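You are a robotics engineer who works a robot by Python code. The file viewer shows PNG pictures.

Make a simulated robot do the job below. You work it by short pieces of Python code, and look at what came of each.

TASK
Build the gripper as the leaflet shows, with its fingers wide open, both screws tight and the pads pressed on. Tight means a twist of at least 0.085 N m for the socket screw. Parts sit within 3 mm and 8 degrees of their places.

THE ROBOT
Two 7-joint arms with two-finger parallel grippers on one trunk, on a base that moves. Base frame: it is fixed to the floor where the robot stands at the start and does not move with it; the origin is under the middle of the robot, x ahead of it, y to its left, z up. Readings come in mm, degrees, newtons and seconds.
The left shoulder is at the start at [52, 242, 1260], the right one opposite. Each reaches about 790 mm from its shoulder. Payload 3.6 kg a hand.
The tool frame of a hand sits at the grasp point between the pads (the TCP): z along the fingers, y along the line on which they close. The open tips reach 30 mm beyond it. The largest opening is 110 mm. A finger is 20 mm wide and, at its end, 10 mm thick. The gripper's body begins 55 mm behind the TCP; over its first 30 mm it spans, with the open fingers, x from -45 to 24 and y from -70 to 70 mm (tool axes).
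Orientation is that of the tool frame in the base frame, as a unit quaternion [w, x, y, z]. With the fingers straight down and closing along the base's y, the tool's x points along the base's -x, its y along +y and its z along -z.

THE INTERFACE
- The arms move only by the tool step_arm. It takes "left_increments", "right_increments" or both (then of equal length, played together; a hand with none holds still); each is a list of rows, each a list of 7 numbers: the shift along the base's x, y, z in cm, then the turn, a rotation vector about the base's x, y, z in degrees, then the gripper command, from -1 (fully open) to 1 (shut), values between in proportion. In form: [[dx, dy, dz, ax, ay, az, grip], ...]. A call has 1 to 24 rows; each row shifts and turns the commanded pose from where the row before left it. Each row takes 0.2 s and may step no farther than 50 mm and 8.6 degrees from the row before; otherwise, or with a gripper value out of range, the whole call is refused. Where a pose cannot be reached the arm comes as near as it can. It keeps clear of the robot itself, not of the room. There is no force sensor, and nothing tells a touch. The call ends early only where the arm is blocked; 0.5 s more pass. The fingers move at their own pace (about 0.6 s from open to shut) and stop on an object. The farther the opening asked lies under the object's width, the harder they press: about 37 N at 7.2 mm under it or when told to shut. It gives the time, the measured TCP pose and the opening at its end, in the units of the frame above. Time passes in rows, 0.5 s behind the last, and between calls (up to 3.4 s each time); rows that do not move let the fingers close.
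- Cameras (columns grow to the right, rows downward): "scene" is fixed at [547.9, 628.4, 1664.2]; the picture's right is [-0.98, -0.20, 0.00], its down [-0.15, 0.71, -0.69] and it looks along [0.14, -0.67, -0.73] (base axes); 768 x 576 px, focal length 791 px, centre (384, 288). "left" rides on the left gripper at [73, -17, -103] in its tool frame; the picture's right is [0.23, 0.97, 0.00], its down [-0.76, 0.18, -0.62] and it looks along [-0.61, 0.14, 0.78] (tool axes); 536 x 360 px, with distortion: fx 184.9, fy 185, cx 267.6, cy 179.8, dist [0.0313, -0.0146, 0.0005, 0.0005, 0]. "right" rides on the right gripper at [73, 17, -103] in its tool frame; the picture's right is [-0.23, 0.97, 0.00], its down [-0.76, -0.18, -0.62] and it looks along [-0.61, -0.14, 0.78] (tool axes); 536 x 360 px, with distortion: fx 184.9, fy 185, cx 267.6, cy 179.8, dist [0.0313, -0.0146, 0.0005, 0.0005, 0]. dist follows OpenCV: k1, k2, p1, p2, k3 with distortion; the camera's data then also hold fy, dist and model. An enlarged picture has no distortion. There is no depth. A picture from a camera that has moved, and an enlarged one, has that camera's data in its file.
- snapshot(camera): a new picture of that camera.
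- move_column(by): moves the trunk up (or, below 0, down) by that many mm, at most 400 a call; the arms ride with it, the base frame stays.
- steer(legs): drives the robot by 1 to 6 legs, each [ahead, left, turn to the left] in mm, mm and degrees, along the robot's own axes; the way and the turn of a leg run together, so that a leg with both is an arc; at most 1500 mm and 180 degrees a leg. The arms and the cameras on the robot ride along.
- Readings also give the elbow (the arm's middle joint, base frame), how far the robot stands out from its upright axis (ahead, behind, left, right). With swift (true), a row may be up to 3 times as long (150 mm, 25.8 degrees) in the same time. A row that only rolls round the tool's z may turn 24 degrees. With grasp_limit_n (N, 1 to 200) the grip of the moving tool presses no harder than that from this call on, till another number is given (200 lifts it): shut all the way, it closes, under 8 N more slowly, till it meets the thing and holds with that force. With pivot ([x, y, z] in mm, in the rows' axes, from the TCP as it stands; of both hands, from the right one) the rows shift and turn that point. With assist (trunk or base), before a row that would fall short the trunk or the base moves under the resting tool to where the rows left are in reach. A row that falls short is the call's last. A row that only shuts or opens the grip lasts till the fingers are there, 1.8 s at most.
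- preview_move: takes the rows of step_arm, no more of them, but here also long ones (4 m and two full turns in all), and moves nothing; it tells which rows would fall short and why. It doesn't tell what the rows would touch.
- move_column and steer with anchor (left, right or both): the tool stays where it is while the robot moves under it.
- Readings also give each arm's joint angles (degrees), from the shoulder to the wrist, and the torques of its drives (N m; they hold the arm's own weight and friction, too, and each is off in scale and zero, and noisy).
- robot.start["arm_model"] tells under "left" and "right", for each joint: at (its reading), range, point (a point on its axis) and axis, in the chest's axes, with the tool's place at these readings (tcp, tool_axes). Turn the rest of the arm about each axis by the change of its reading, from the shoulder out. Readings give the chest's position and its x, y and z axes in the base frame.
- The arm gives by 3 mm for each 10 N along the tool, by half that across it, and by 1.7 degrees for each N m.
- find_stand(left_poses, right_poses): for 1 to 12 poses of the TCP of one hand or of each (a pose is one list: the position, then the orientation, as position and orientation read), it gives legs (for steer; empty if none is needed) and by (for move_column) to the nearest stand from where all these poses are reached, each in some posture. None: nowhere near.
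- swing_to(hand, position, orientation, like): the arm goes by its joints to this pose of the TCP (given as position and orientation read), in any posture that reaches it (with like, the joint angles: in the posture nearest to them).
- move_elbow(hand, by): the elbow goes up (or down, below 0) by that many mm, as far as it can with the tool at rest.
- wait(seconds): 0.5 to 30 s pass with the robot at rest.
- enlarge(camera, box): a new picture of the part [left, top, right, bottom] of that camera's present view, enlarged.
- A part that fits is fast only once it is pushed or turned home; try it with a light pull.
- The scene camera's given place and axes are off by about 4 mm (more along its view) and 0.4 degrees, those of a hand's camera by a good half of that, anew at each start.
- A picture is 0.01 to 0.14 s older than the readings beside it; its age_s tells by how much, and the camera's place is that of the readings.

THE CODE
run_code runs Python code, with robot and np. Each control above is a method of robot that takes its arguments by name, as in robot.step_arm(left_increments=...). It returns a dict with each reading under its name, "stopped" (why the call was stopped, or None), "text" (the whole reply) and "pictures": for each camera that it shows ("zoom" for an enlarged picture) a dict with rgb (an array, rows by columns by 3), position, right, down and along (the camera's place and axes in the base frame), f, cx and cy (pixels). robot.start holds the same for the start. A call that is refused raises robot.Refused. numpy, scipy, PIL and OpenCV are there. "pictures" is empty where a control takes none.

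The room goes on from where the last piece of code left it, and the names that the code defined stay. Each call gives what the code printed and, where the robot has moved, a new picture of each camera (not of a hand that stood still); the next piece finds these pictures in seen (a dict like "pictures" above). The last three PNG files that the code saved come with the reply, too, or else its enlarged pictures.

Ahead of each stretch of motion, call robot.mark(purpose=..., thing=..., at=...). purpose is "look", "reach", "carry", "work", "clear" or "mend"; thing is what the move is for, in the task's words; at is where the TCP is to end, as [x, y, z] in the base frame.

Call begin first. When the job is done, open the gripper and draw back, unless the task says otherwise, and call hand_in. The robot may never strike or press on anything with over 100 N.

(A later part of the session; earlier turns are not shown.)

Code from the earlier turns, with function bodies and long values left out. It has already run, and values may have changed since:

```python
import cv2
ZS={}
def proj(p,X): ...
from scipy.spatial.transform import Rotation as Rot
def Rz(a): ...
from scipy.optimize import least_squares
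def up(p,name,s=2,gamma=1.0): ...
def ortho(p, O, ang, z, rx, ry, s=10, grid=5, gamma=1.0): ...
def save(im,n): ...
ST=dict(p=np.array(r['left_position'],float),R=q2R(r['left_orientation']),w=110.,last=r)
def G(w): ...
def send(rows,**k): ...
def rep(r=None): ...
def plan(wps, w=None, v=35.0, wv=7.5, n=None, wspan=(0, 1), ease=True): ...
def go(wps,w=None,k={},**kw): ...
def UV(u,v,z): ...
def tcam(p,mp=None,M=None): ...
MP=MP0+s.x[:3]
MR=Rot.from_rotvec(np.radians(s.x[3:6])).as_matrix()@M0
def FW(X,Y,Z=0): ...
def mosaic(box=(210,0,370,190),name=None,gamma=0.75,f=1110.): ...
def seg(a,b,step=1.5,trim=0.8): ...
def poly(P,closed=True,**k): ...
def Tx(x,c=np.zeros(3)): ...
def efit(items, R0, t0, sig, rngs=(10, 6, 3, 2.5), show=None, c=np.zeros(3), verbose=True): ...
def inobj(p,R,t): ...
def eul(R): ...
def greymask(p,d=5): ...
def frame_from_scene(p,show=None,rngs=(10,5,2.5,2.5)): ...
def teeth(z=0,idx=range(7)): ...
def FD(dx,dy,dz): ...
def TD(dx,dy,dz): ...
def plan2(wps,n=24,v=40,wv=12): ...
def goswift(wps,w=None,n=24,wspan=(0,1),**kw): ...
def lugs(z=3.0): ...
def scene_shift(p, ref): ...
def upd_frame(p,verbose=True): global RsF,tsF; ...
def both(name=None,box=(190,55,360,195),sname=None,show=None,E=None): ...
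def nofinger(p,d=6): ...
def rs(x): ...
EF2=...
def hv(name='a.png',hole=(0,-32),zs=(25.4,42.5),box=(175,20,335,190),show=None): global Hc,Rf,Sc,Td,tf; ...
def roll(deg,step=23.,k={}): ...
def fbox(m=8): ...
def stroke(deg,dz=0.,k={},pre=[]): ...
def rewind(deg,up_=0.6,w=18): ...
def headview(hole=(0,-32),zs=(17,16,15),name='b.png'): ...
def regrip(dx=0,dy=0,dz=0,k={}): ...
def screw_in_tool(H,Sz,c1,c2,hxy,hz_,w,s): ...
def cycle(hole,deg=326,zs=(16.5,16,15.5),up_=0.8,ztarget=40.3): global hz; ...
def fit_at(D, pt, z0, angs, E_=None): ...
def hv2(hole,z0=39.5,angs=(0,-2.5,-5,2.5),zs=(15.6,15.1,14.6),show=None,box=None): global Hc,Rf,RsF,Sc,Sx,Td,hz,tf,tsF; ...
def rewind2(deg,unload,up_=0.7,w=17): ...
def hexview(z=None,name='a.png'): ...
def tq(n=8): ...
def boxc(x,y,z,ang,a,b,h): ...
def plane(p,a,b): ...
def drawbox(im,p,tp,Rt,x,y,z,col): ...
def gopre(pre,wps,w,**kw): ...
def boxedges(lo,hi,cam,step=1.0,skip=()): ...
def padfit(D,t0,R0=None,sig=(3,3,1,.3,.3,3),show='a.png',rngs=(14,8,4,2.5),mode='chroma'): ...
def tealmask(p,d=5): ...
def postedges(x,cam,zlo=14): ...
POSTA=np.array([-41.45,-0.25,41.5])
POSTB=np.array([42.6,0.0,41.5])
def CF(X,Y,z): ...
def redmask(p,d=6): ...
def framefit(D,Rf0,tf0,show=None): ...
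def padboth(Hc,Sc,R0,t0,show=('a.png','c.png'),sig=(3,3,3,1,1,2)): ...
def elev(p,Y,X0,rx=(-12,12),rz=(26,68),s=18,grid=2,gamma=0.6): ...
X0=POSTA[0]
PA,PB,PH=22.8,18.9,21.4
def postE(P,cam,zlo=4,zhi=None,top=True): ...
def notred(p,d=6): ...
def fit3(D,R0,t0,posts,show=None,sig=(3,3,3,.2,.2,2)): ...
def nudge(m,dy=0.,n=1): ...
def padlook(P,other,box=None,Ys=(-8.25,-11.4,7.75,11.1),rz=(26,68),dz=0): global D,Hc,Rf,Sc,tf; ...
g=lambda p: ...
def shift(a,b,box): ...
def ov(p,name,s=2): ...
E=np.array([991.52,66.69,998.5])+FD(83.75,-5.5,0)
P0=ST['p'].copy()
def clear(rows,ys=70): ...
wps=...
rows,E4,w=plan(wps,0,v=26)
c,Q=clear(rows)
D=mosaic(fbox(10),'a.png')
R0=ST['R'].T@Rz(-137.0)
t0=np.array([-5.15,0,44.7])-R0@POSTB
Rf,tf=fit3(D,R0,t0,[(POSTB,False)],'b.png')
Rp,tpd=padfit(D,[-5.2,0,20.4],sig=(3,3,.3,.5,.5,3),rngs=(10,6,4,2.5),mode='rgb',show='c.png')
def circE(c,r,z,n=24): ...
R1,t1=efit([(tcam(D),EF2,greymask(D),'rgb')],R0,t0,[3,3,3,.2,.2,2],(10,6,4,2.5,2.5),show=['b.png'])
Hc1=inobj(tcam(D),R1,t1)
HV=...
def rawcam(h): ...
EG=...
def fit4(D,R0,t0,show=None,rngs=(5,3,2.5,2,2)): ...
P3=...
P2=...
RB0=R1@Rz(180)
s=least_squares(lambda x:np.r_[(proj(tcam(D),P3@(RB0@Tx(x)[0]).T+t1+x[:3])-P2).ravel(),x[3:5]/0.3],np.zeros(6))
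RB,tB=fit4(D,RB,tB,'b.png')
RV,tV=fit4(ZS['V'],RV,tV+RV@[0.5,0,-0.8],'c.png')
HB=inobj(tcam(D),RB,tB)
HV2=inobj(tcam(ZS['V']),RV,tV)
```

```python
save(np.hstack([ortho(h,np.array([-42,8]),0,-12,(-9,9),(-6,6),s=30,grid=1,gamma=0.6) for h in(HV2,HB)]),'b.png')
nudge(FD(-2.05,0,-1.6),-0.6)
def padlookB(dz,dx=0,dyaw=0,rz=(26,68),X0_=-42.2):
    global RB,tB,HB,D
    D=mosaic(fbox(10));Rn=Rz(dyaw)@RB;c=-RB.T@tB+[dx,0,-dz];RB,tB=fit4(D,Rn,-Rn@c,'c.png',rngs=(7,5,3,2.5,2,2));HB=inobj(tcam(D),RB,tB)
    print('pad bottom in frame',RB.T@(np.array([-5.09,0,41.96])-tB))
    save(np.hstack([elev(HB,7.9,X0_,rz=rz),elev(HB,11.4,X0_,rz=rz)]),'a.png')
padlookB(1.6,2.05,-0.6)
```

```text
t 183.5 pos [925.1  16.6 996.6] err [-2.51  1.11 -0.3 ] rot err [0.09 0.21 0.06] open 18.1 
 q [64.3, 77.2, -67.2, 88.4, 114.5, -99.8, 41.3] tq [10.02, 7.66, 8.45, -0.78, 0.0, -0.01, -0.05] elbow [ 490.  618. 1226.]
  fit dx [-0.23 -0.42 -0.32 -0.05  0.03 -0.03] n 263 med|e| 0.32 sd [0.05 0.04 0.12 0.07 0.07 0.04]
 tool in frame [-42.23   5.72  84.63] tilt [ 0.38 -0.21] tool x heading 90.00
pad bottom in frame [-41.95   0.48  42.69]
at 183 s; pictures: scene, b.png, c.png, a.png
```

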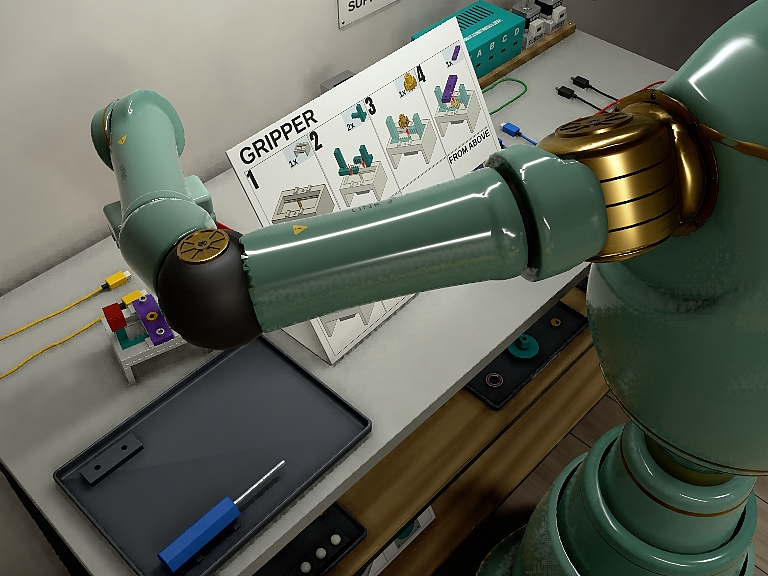

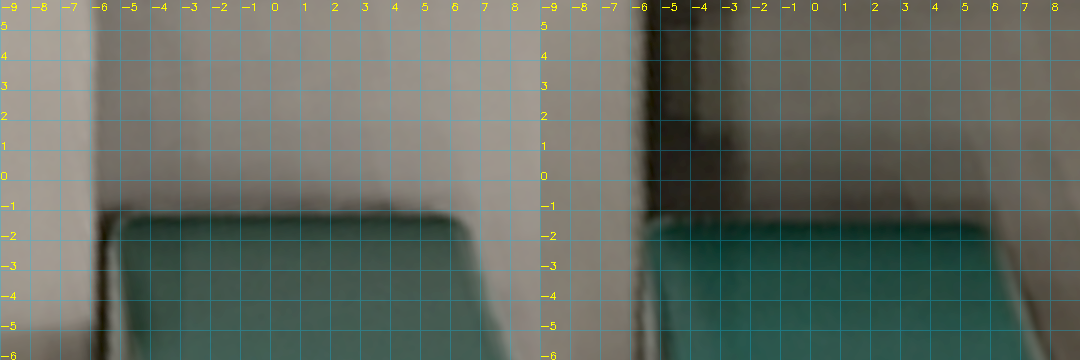

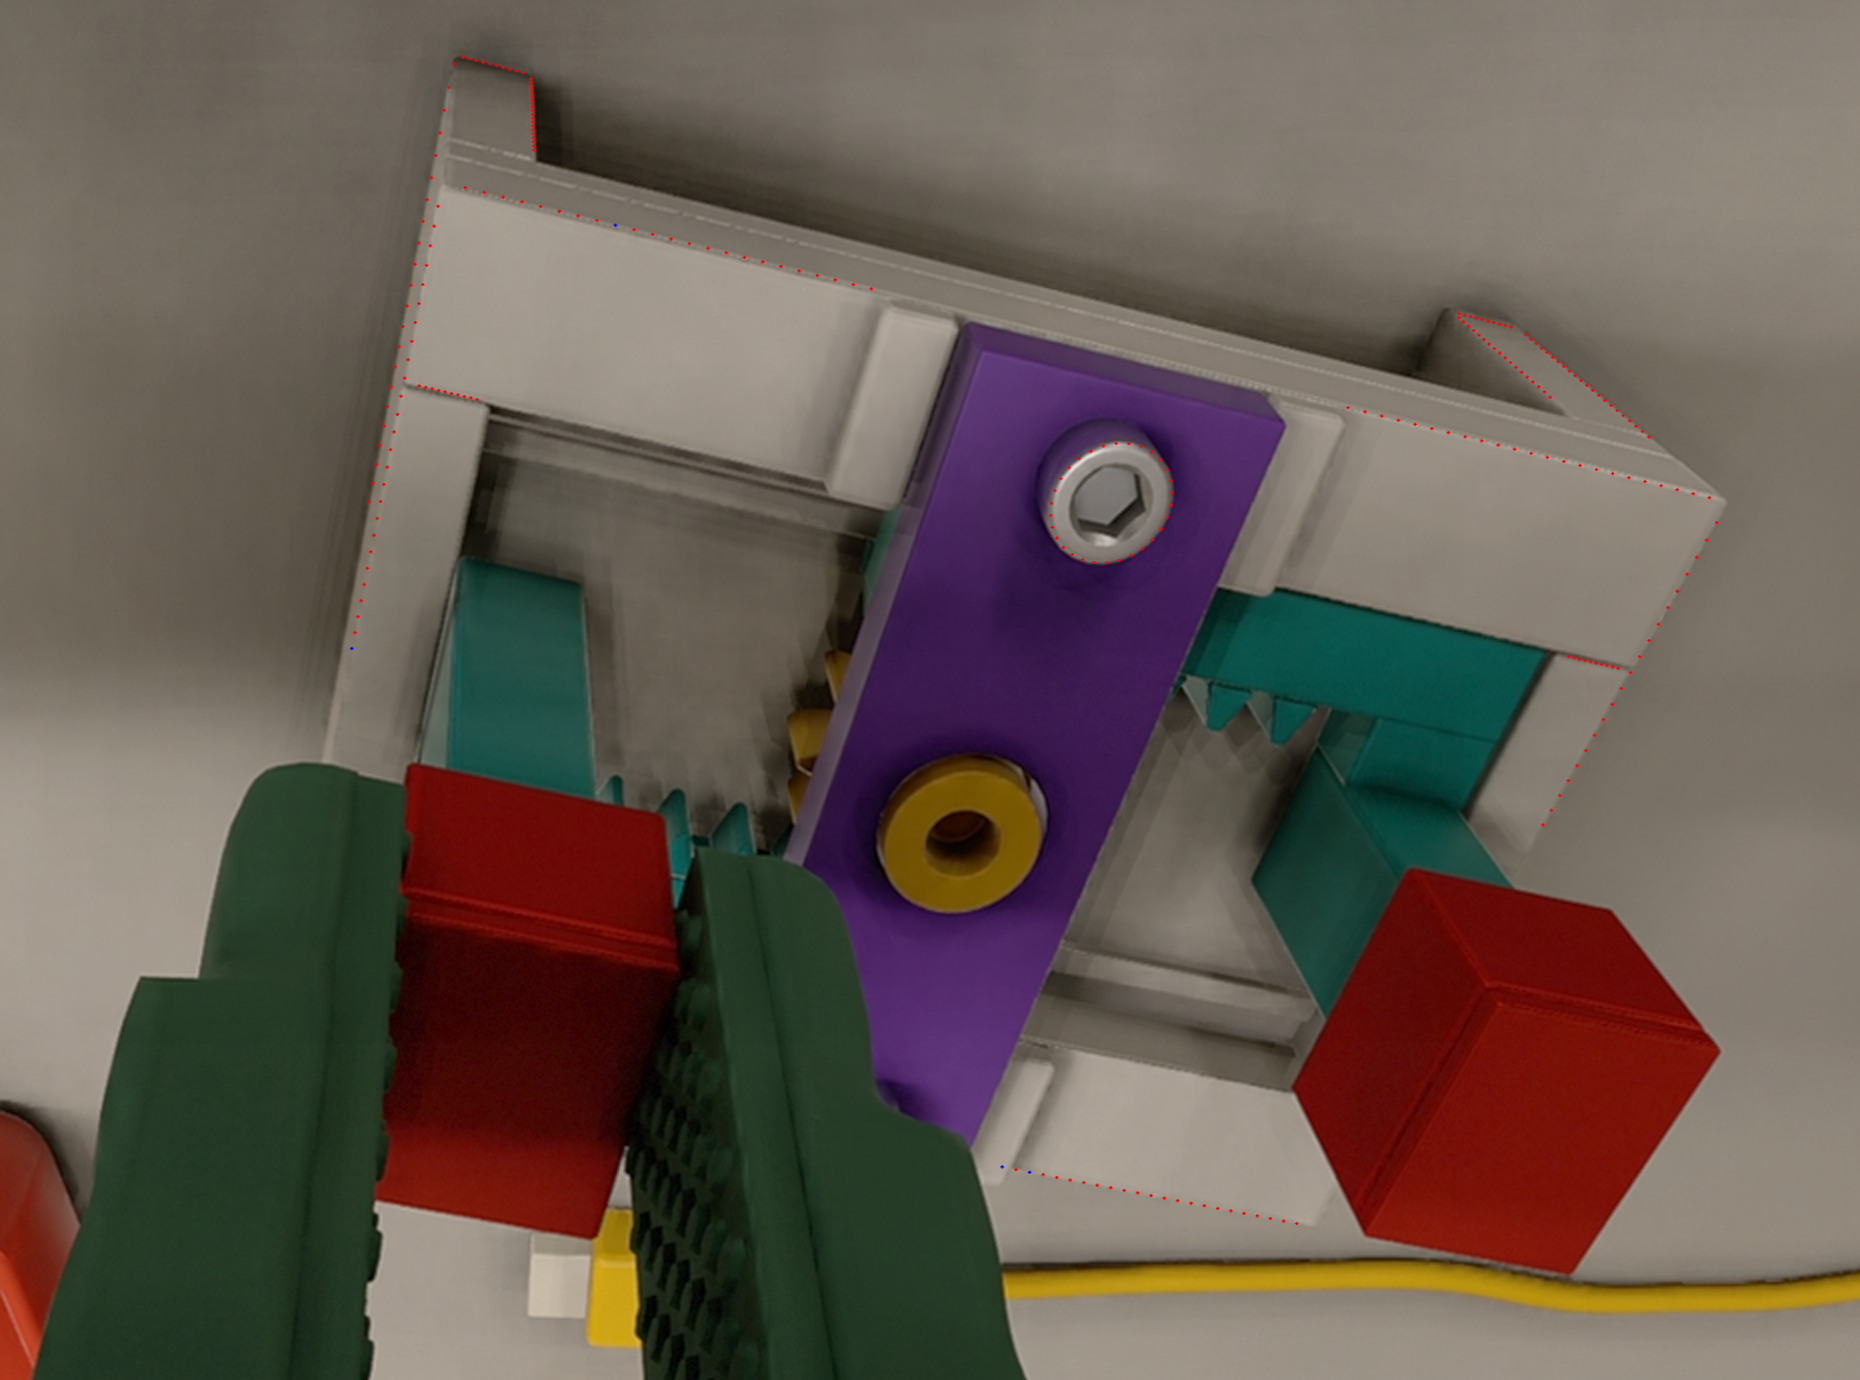

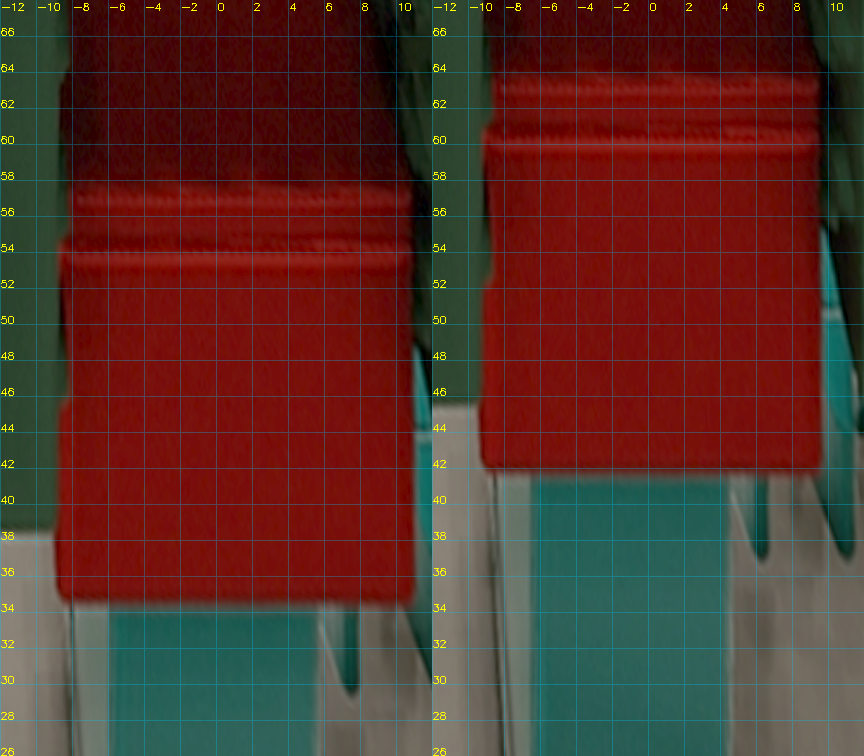

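```python
m=[FD(0.25,0.65,-0.6),FD(0,0,-1.5),FD(0,0,-2.0),FD(0,0,-2.2)]
r=send([[*(q/10),0,0,0,1] for q in m]);ST['p']=ST['p']+np.sum(m,0);rep()
padlookB(4.5)
```

```text
t 184.6 pos [926.7  15.1 989.4] err [-1.17  0.25 -1.2 ] rot err [0.15 0.06 0.06] open 18.1 
 q [63.7, 76.7, -67.3, 87.9, 113.6, -98.6, 40.8] tq [10.23, 8.34, 8.45, -0.34, 0.07, -0.02, -0.02] elbow [ 493.  616. 1224.]
  fit dx [-0.37  0.99  1.4   0.12 -0.99  0.31] n 229 med|e| 0.51 sd [0.05 0.05 0.14 0.09 0.08 0.05]
 tool in frame [-40.47   5.11  79.43] tilt [-0.61 -0.33] tool x heading 89.69
pad bottom in frame [-40.95  -0.22  37.51]
at 185 s; pictures: scene, left, c.png, a.png
```

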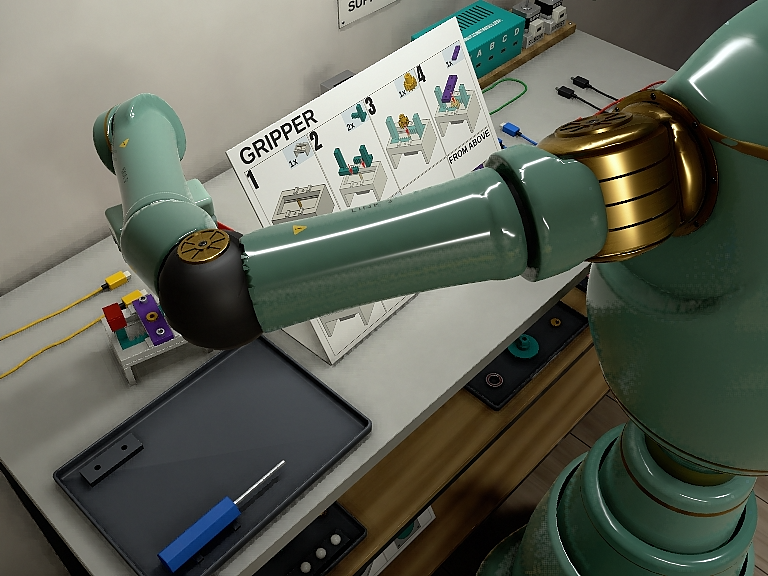

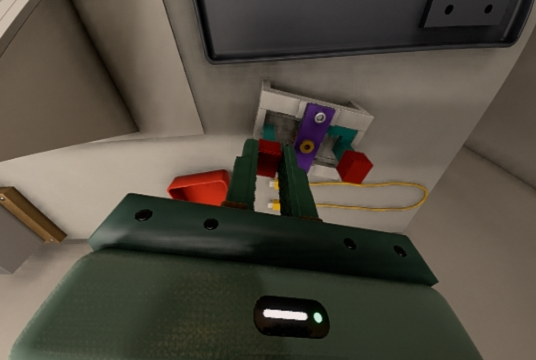

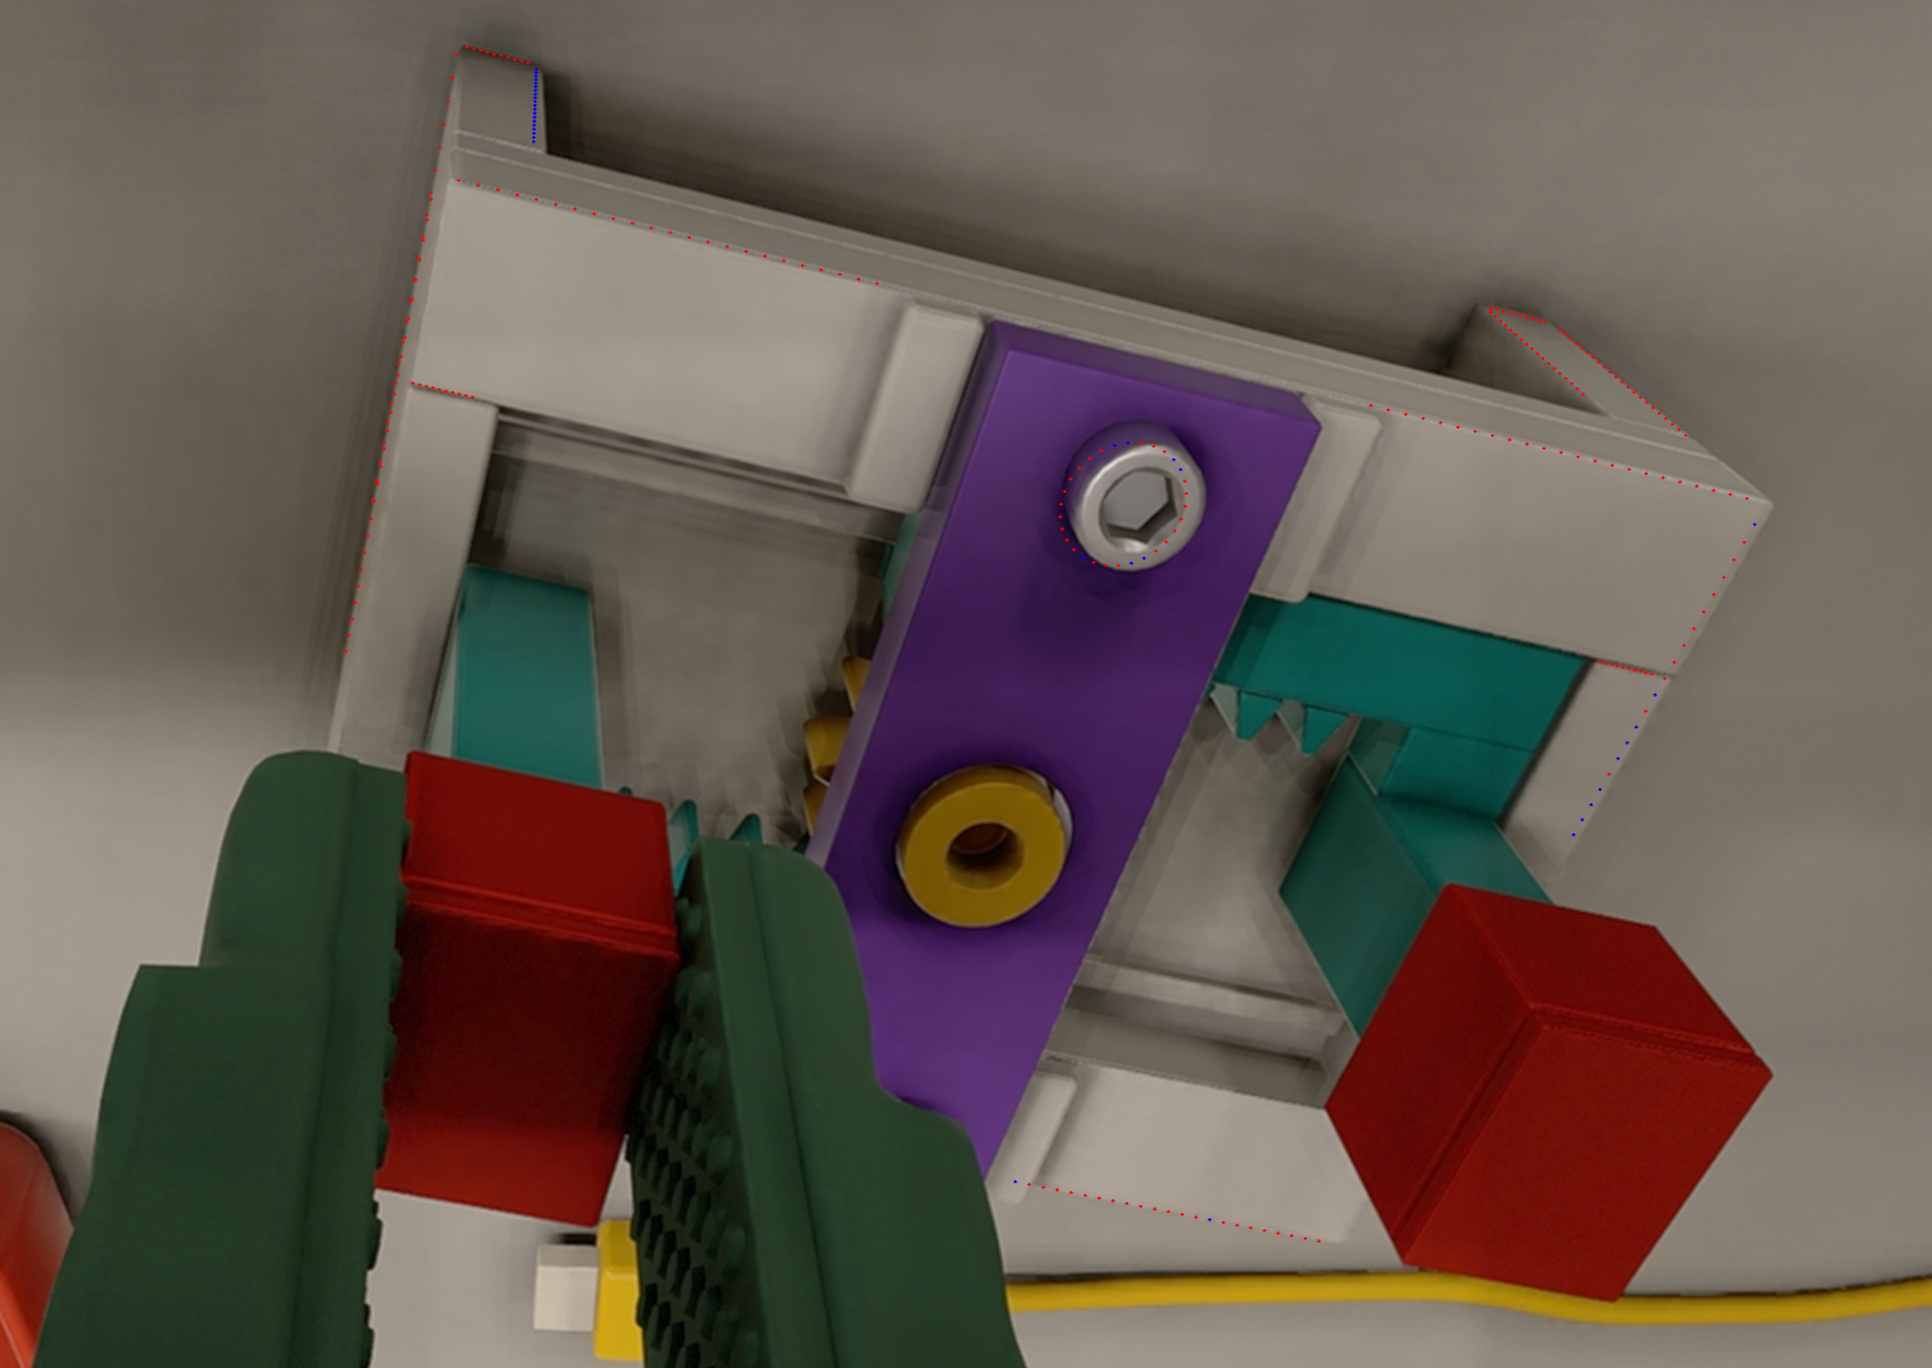

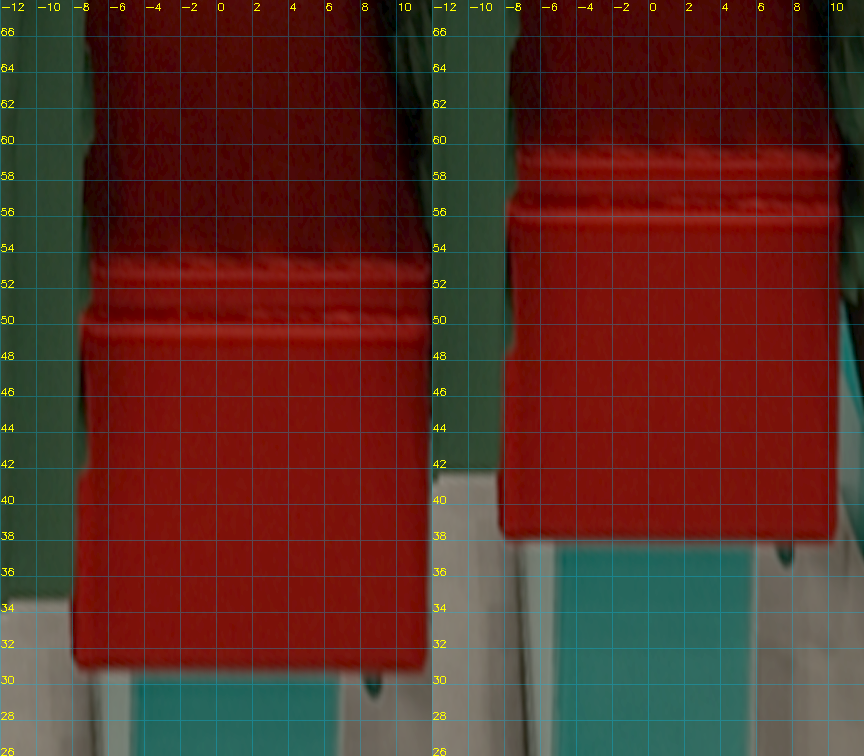

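```python
robot.mark(purpose='work',thing='second red pad (press on)',at=[float(x) for x in FW(42.2,-5.1,41.5)+[0,0,23.5]])
m=[FD(0,0,-z) for z in(3.5,5,4,3,2.5,2,1.3)]
r=send([[*(q/10),0,0,0,1] for q in m]);ST['p']=ST['p']+np.sum(m,0);rep()
D=mosaic(fbox(10));Rn=Rot.from_rotvec([0,0,0]).as_matrix()@RB
RB=Rz(-0.6)@(HB and RB0@Tx(s.x)[0]);c=np.array([-42.6,5.1,65.2])
RB,tB=fit4(D,RB,-RB@c,'c.png',rngs=(9,6,4,2.5,2,2));HB=inobj(tcam(D),RB,tB)
print('pad bottom in frame',RB.T@(np.array([-5.09,0,41.96])-tB))
save(np.hstack([elev(HB,7.9,-42.2,rz=(12,54)),elev(HB,11.2,-42.2,rz=(12,54))]),'a.png')
PB0=dict(D=D,Sw=robot.enlarge(camera='scene',box=[95,285,195,360])['pictures']['zoom'],c=-RB.T@tB,R=RB.copy())
```

```text
t 186.2 pos [926.3  16.4 975.2] err [-1.57  1.55  5.9 ] rot err [-0.09 -0.21 -0.04] open 18.1 
 q [67.7, 76.9, -74.1, 87.4, 112.6, -94.1, 38.9] tq [4.0, 4.93, 3.64, -0.62, 0.12, 0.29, -0.01] elbow [ 493.  617. 1224.]
  fit dx [-0.45  0.42  0.11  0.34  0.48 -0.37] n 261 med|e| 0.49 sd [0.04 0.04 0.1  0.06 0.06 0.03]
 tool in frame [-42.73   4.78  64.7 ] tilt [ 0.4  -0.56] tool x heading 90.01
pad bottom in frame [-42.44  -0.72  22.8 ]
at 186 s; pictures: scene, left, c.png, a.png
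```

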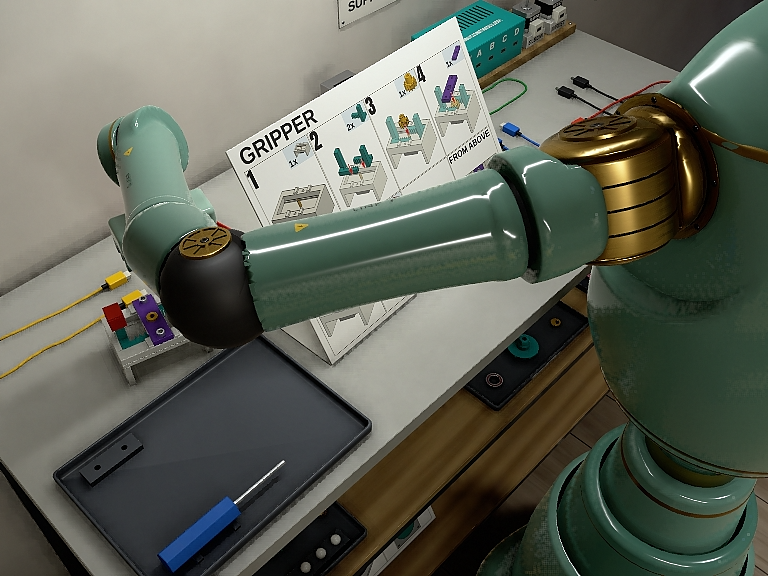

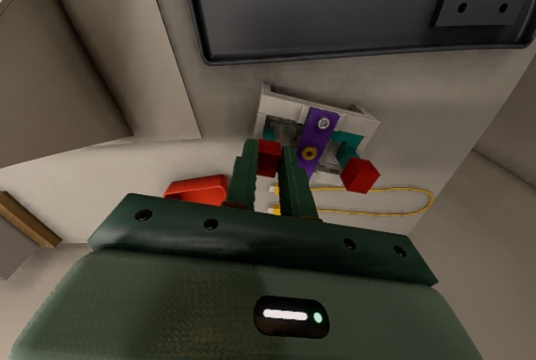

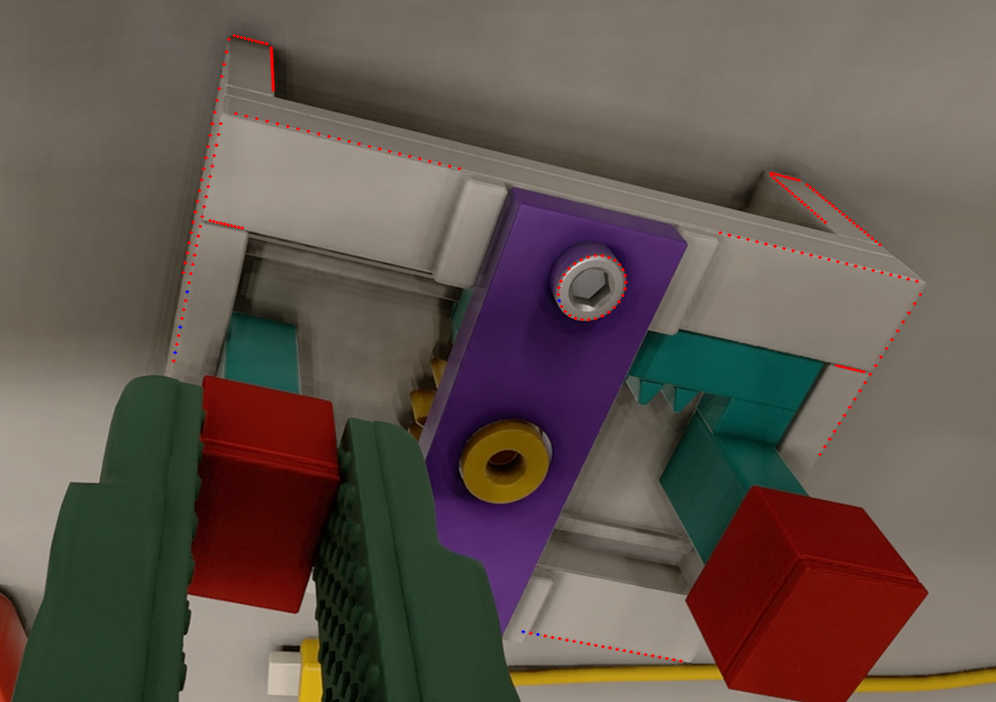

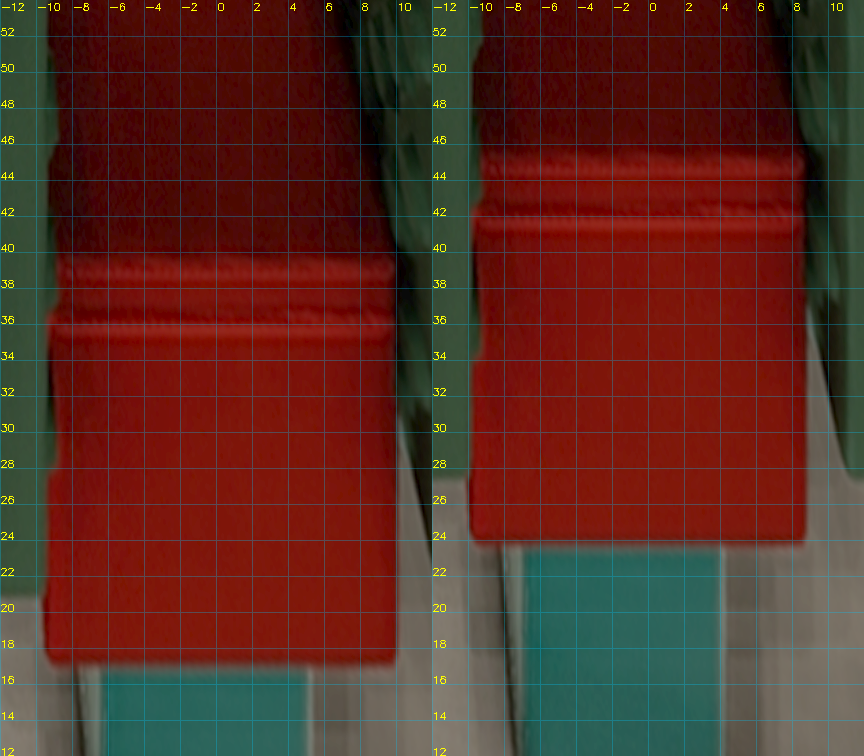

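```python
nudge([0,0,10.6],n=3)
box=(int(round((PB0['D']['cx']*-1)/(1110/184.9)+267.6)),0,0,0)
D=mosaic(fbox(10));R_=PB0['R']
RB,tB=fit4(D,R_,-R_@PB0['c'],'c.png',rngs=(14,9,6,4,2.5,2,2))
print('pad bottom in frame',RB.T@(np.array([-5.09,0,41.96])-tB))
def crop(p,x0=-110,x1=230,y0=-330,y1=-20): return g(p)[int(p['cy']+y0):int(p['cy']+y1),int(p['cx']+x0):int(p['cx']+x1)]
save(cv2.resize(np.hstack([crop(PB0['D']),crop(D)]),None,fx=2,fy=2,interpolation=cv2.INTER_CUBIC),'a.png')
Sw4=robot.enlarge(camera='scene',box=[95,285,195,360])['pictures']['zoom'];save(np.hstack([g(PB0['Sw']),g(Sw4)]),'b.png')
print('bar',shift(PB0['Sw'],Sw4,(440,300,560,420)),'pad A',shift(PB0['Sw'],Sw4,(60,140,250,340)))
```

```text
t 187.2 pos [927.7  14.6 978.9] err [-0.17 -0.25 -1.  ] rot err [-0.01  0.26 -0.04] open 18.1 
 q [68.1, 77.0, -73.9, 87.6, 113.3, -95.3, 39.4] tq [11.94, 7.98, 9.2, -0.67, -0.08, -0.13, 0.03] elbow [ 494.  615. 1223.]
  fit dx [-0.15 -0.16 -0.91 -1.11 -0.08 -0.01] n 259 med|e| 0.35 sd [0.04 0.04 0.1  0.07 0.06 0.04]
 tool in frame [-42.5    3.67  65.76] tilt [0.32 0.55] tool x heading 90.02
pad bottom in frame [-42.26  -1.02  23.75]
bar (-2, -2, 0.98) pad A (-2, -4, 0.96)
at 187 s; pictures: scene, c.png, a.png, b.png
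```

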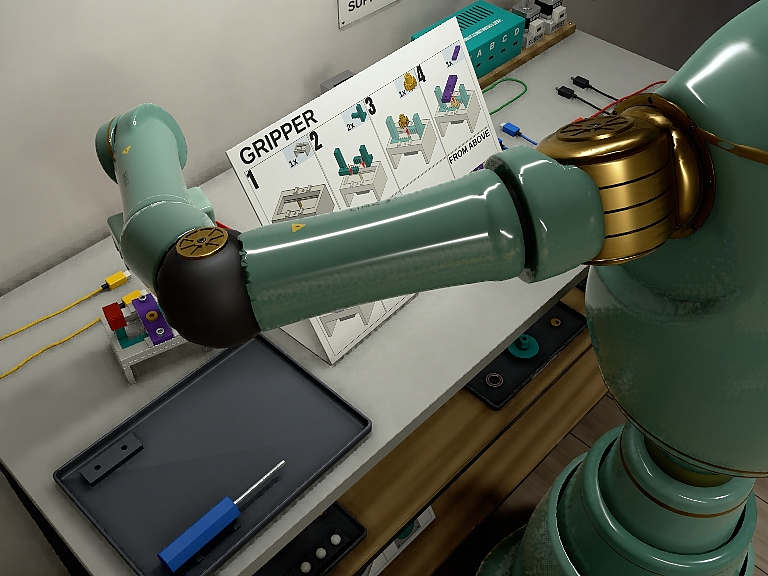

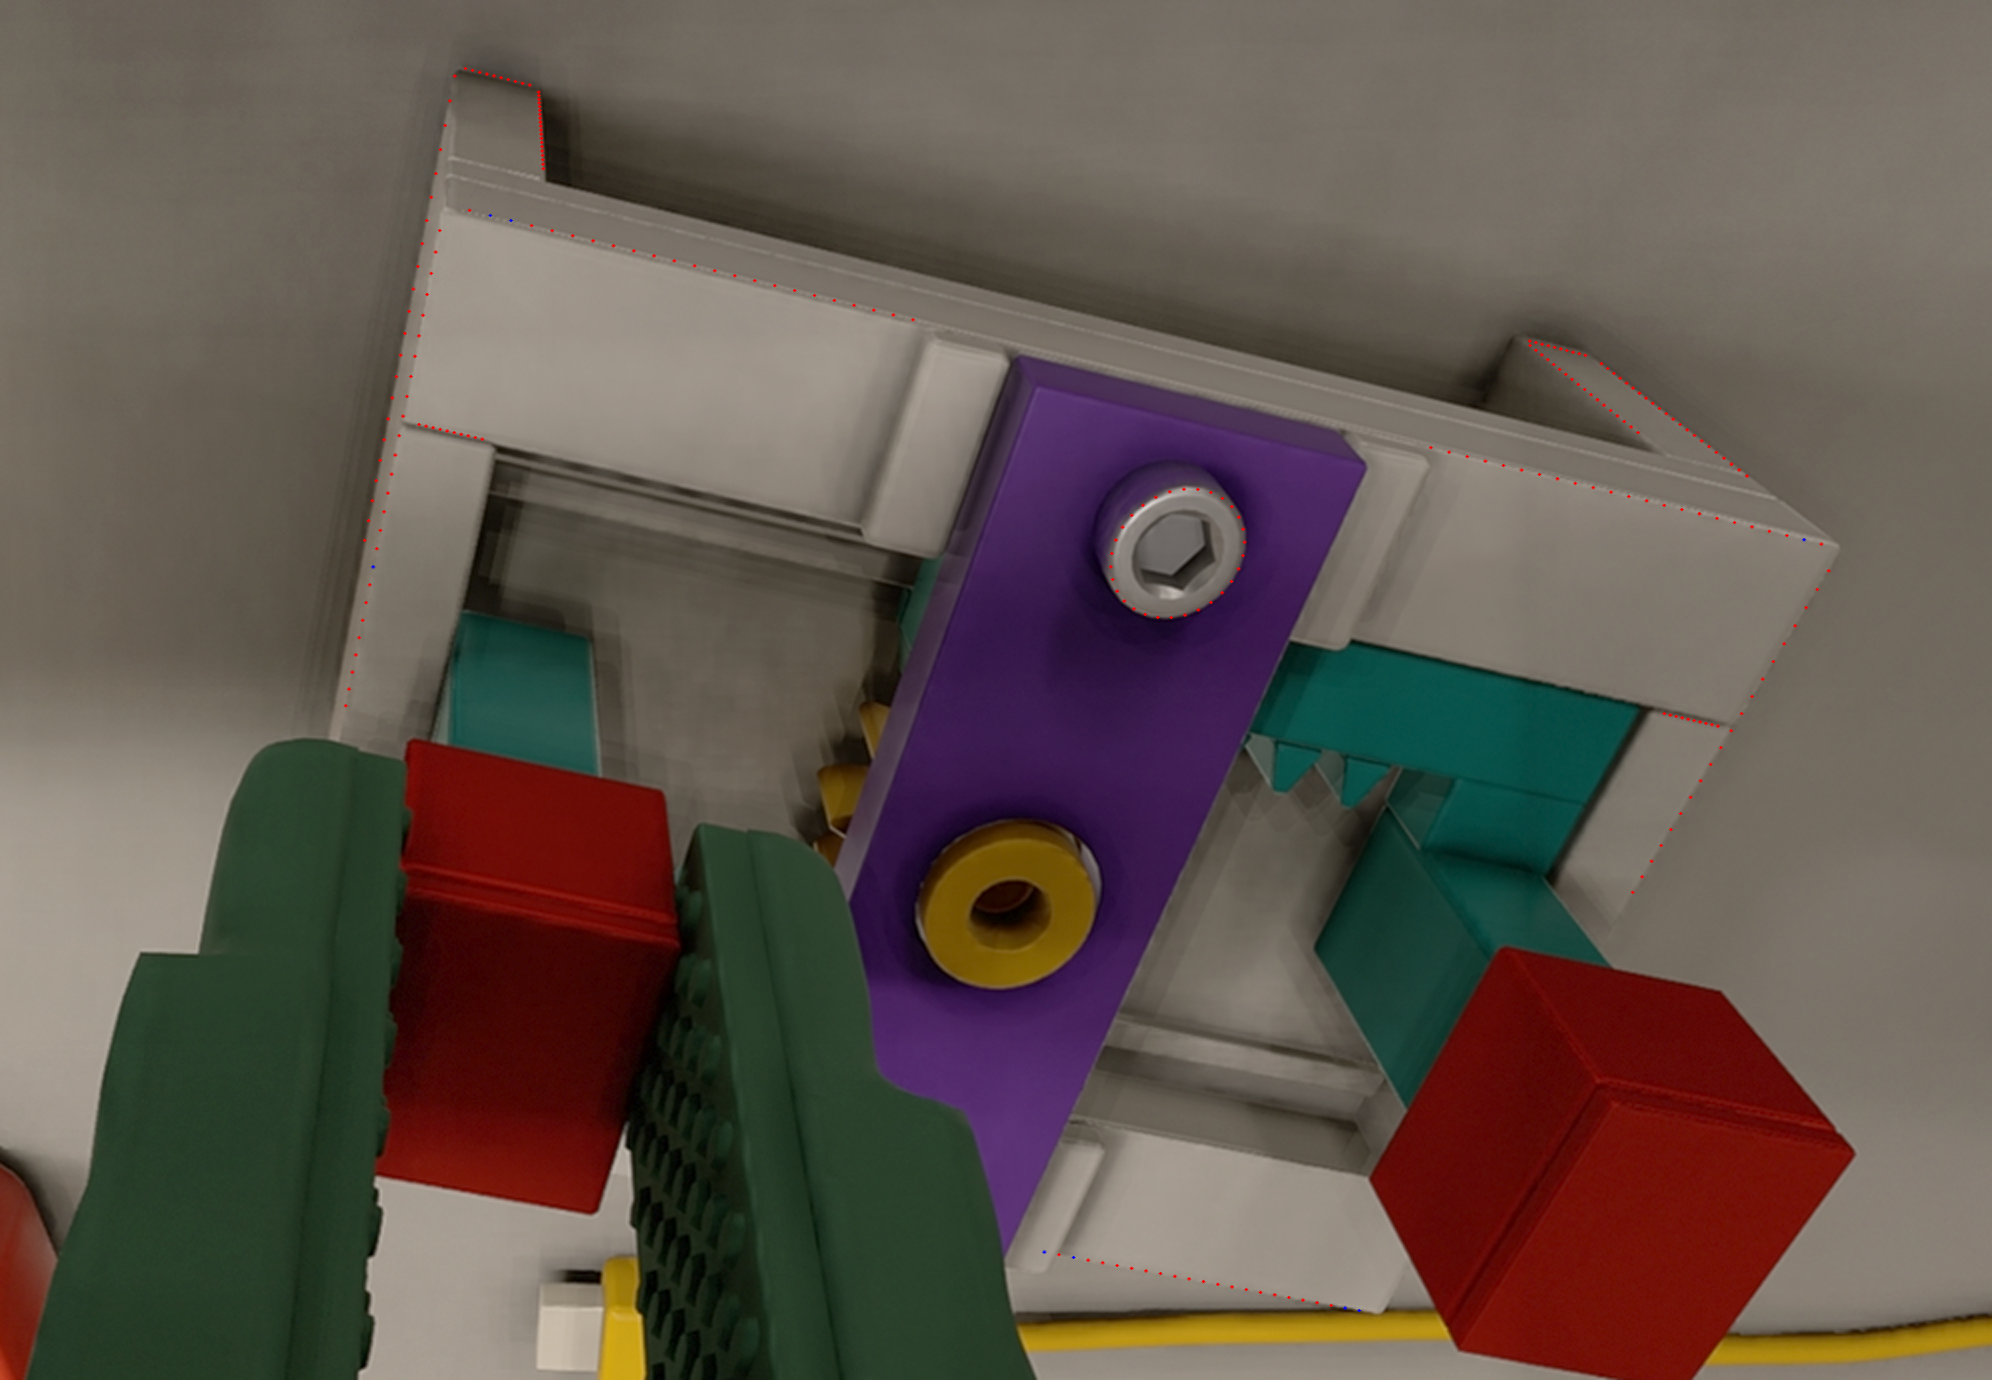

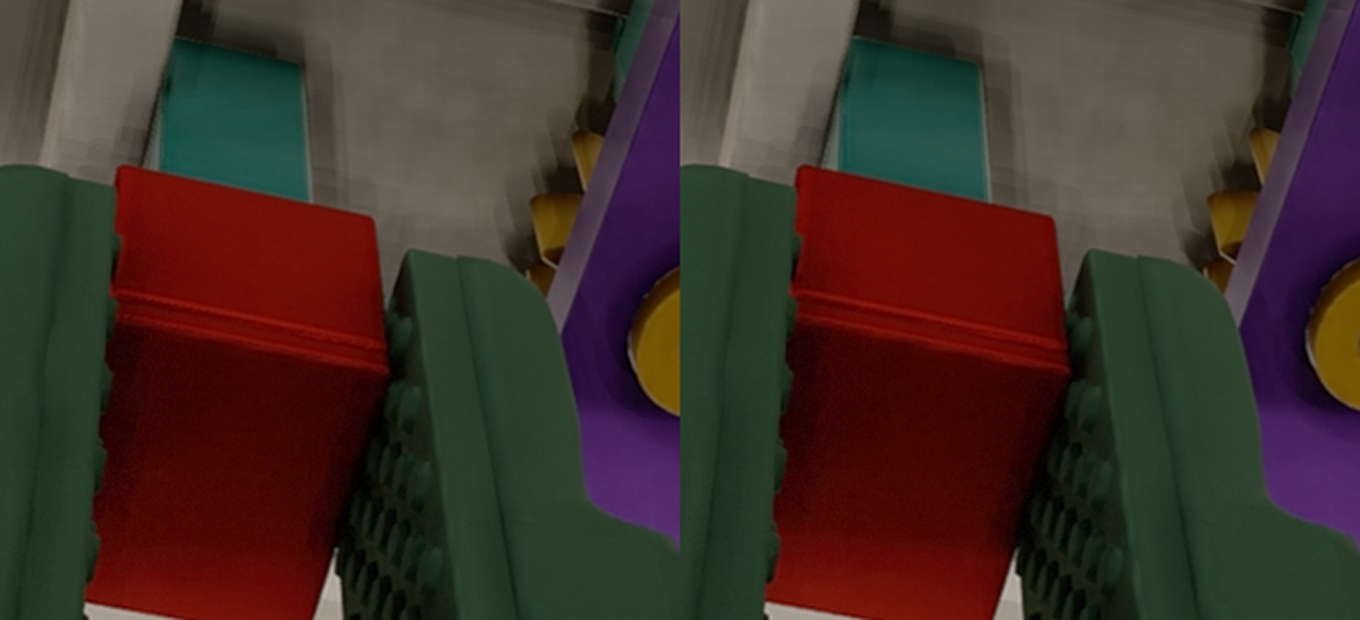

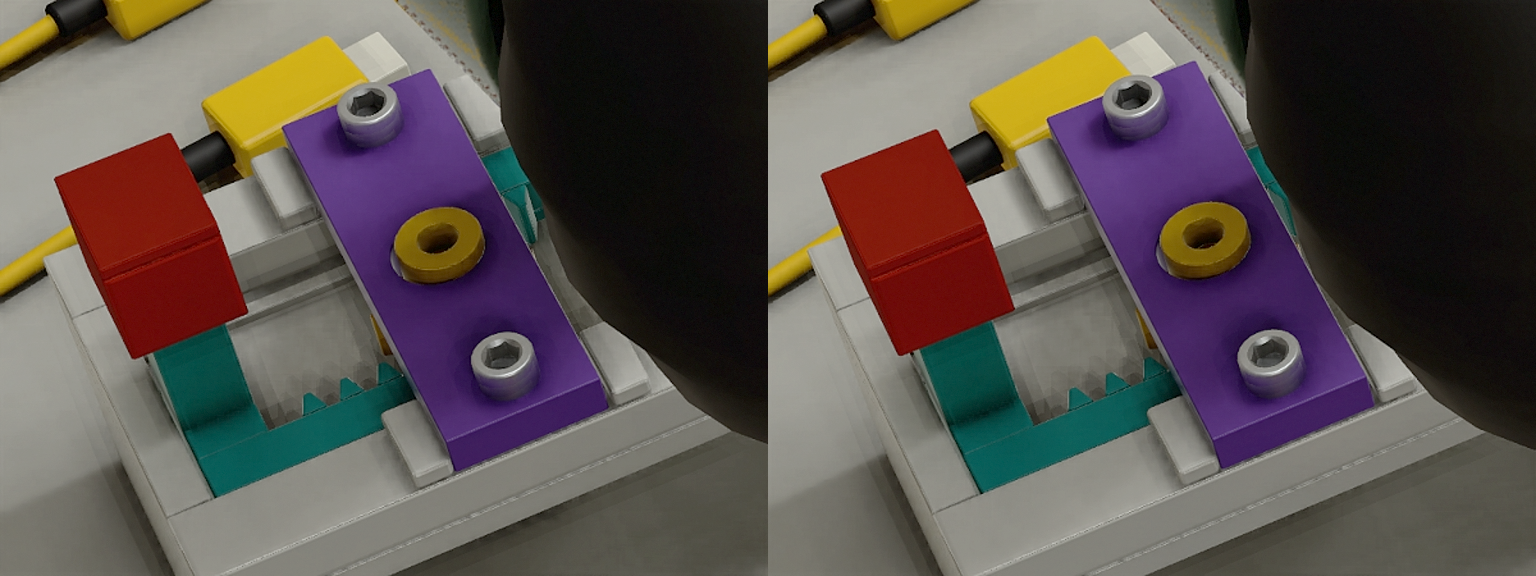

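```python
E=UV(745,572,1090)
robot.mark(purpose='clear',thing='finished gripper',at=[float(x) for x in E])
pre=[[0,0,-0.2,0,0,0,1],[0,0,-0.17,0,0,0,1],[0,0,0,0,0,0,G(29)]];ST['p'][2]-=3.7;ST['w']=29;P0=ST['p'].copy()
wps=[[*(P0+[0,0,24]),ST['yaw']],[*E,ST['yaw']]]
rows,E4,w=plan(wps,110,v=22,wspan=(0.4,1));print(clear(rows)[0])
r=gopre(pre,wps,110,v=22,wspan=(0.4,1))
Sw=robot.enlarge(camera='scene',box=[80,265,240,385])['pictures']['zoom'];up(Sw,'a.png',2,0.7)
D=mosaic((215,60,375,200),'b.png')
```

```text
[20. 20. 23. 31. 43. 56. 62.]
t 189.8 pos [ 936.8   65.4 1090.3] err [-0.24  0.9   0.3 ] rot err [ 0.21 -0.09 -0.04] open 110.0 
 q [77.6, 85.2, -67.7, 89.8, 127.3, -116.6, 43.6] tq [9.14, 5.08, 8.69, -1.09, 0.12, -0.19, 0.03] elbow [ 461.  637. 1258.]
at 190 s; pictures: scene, left, a.png, b.png
```

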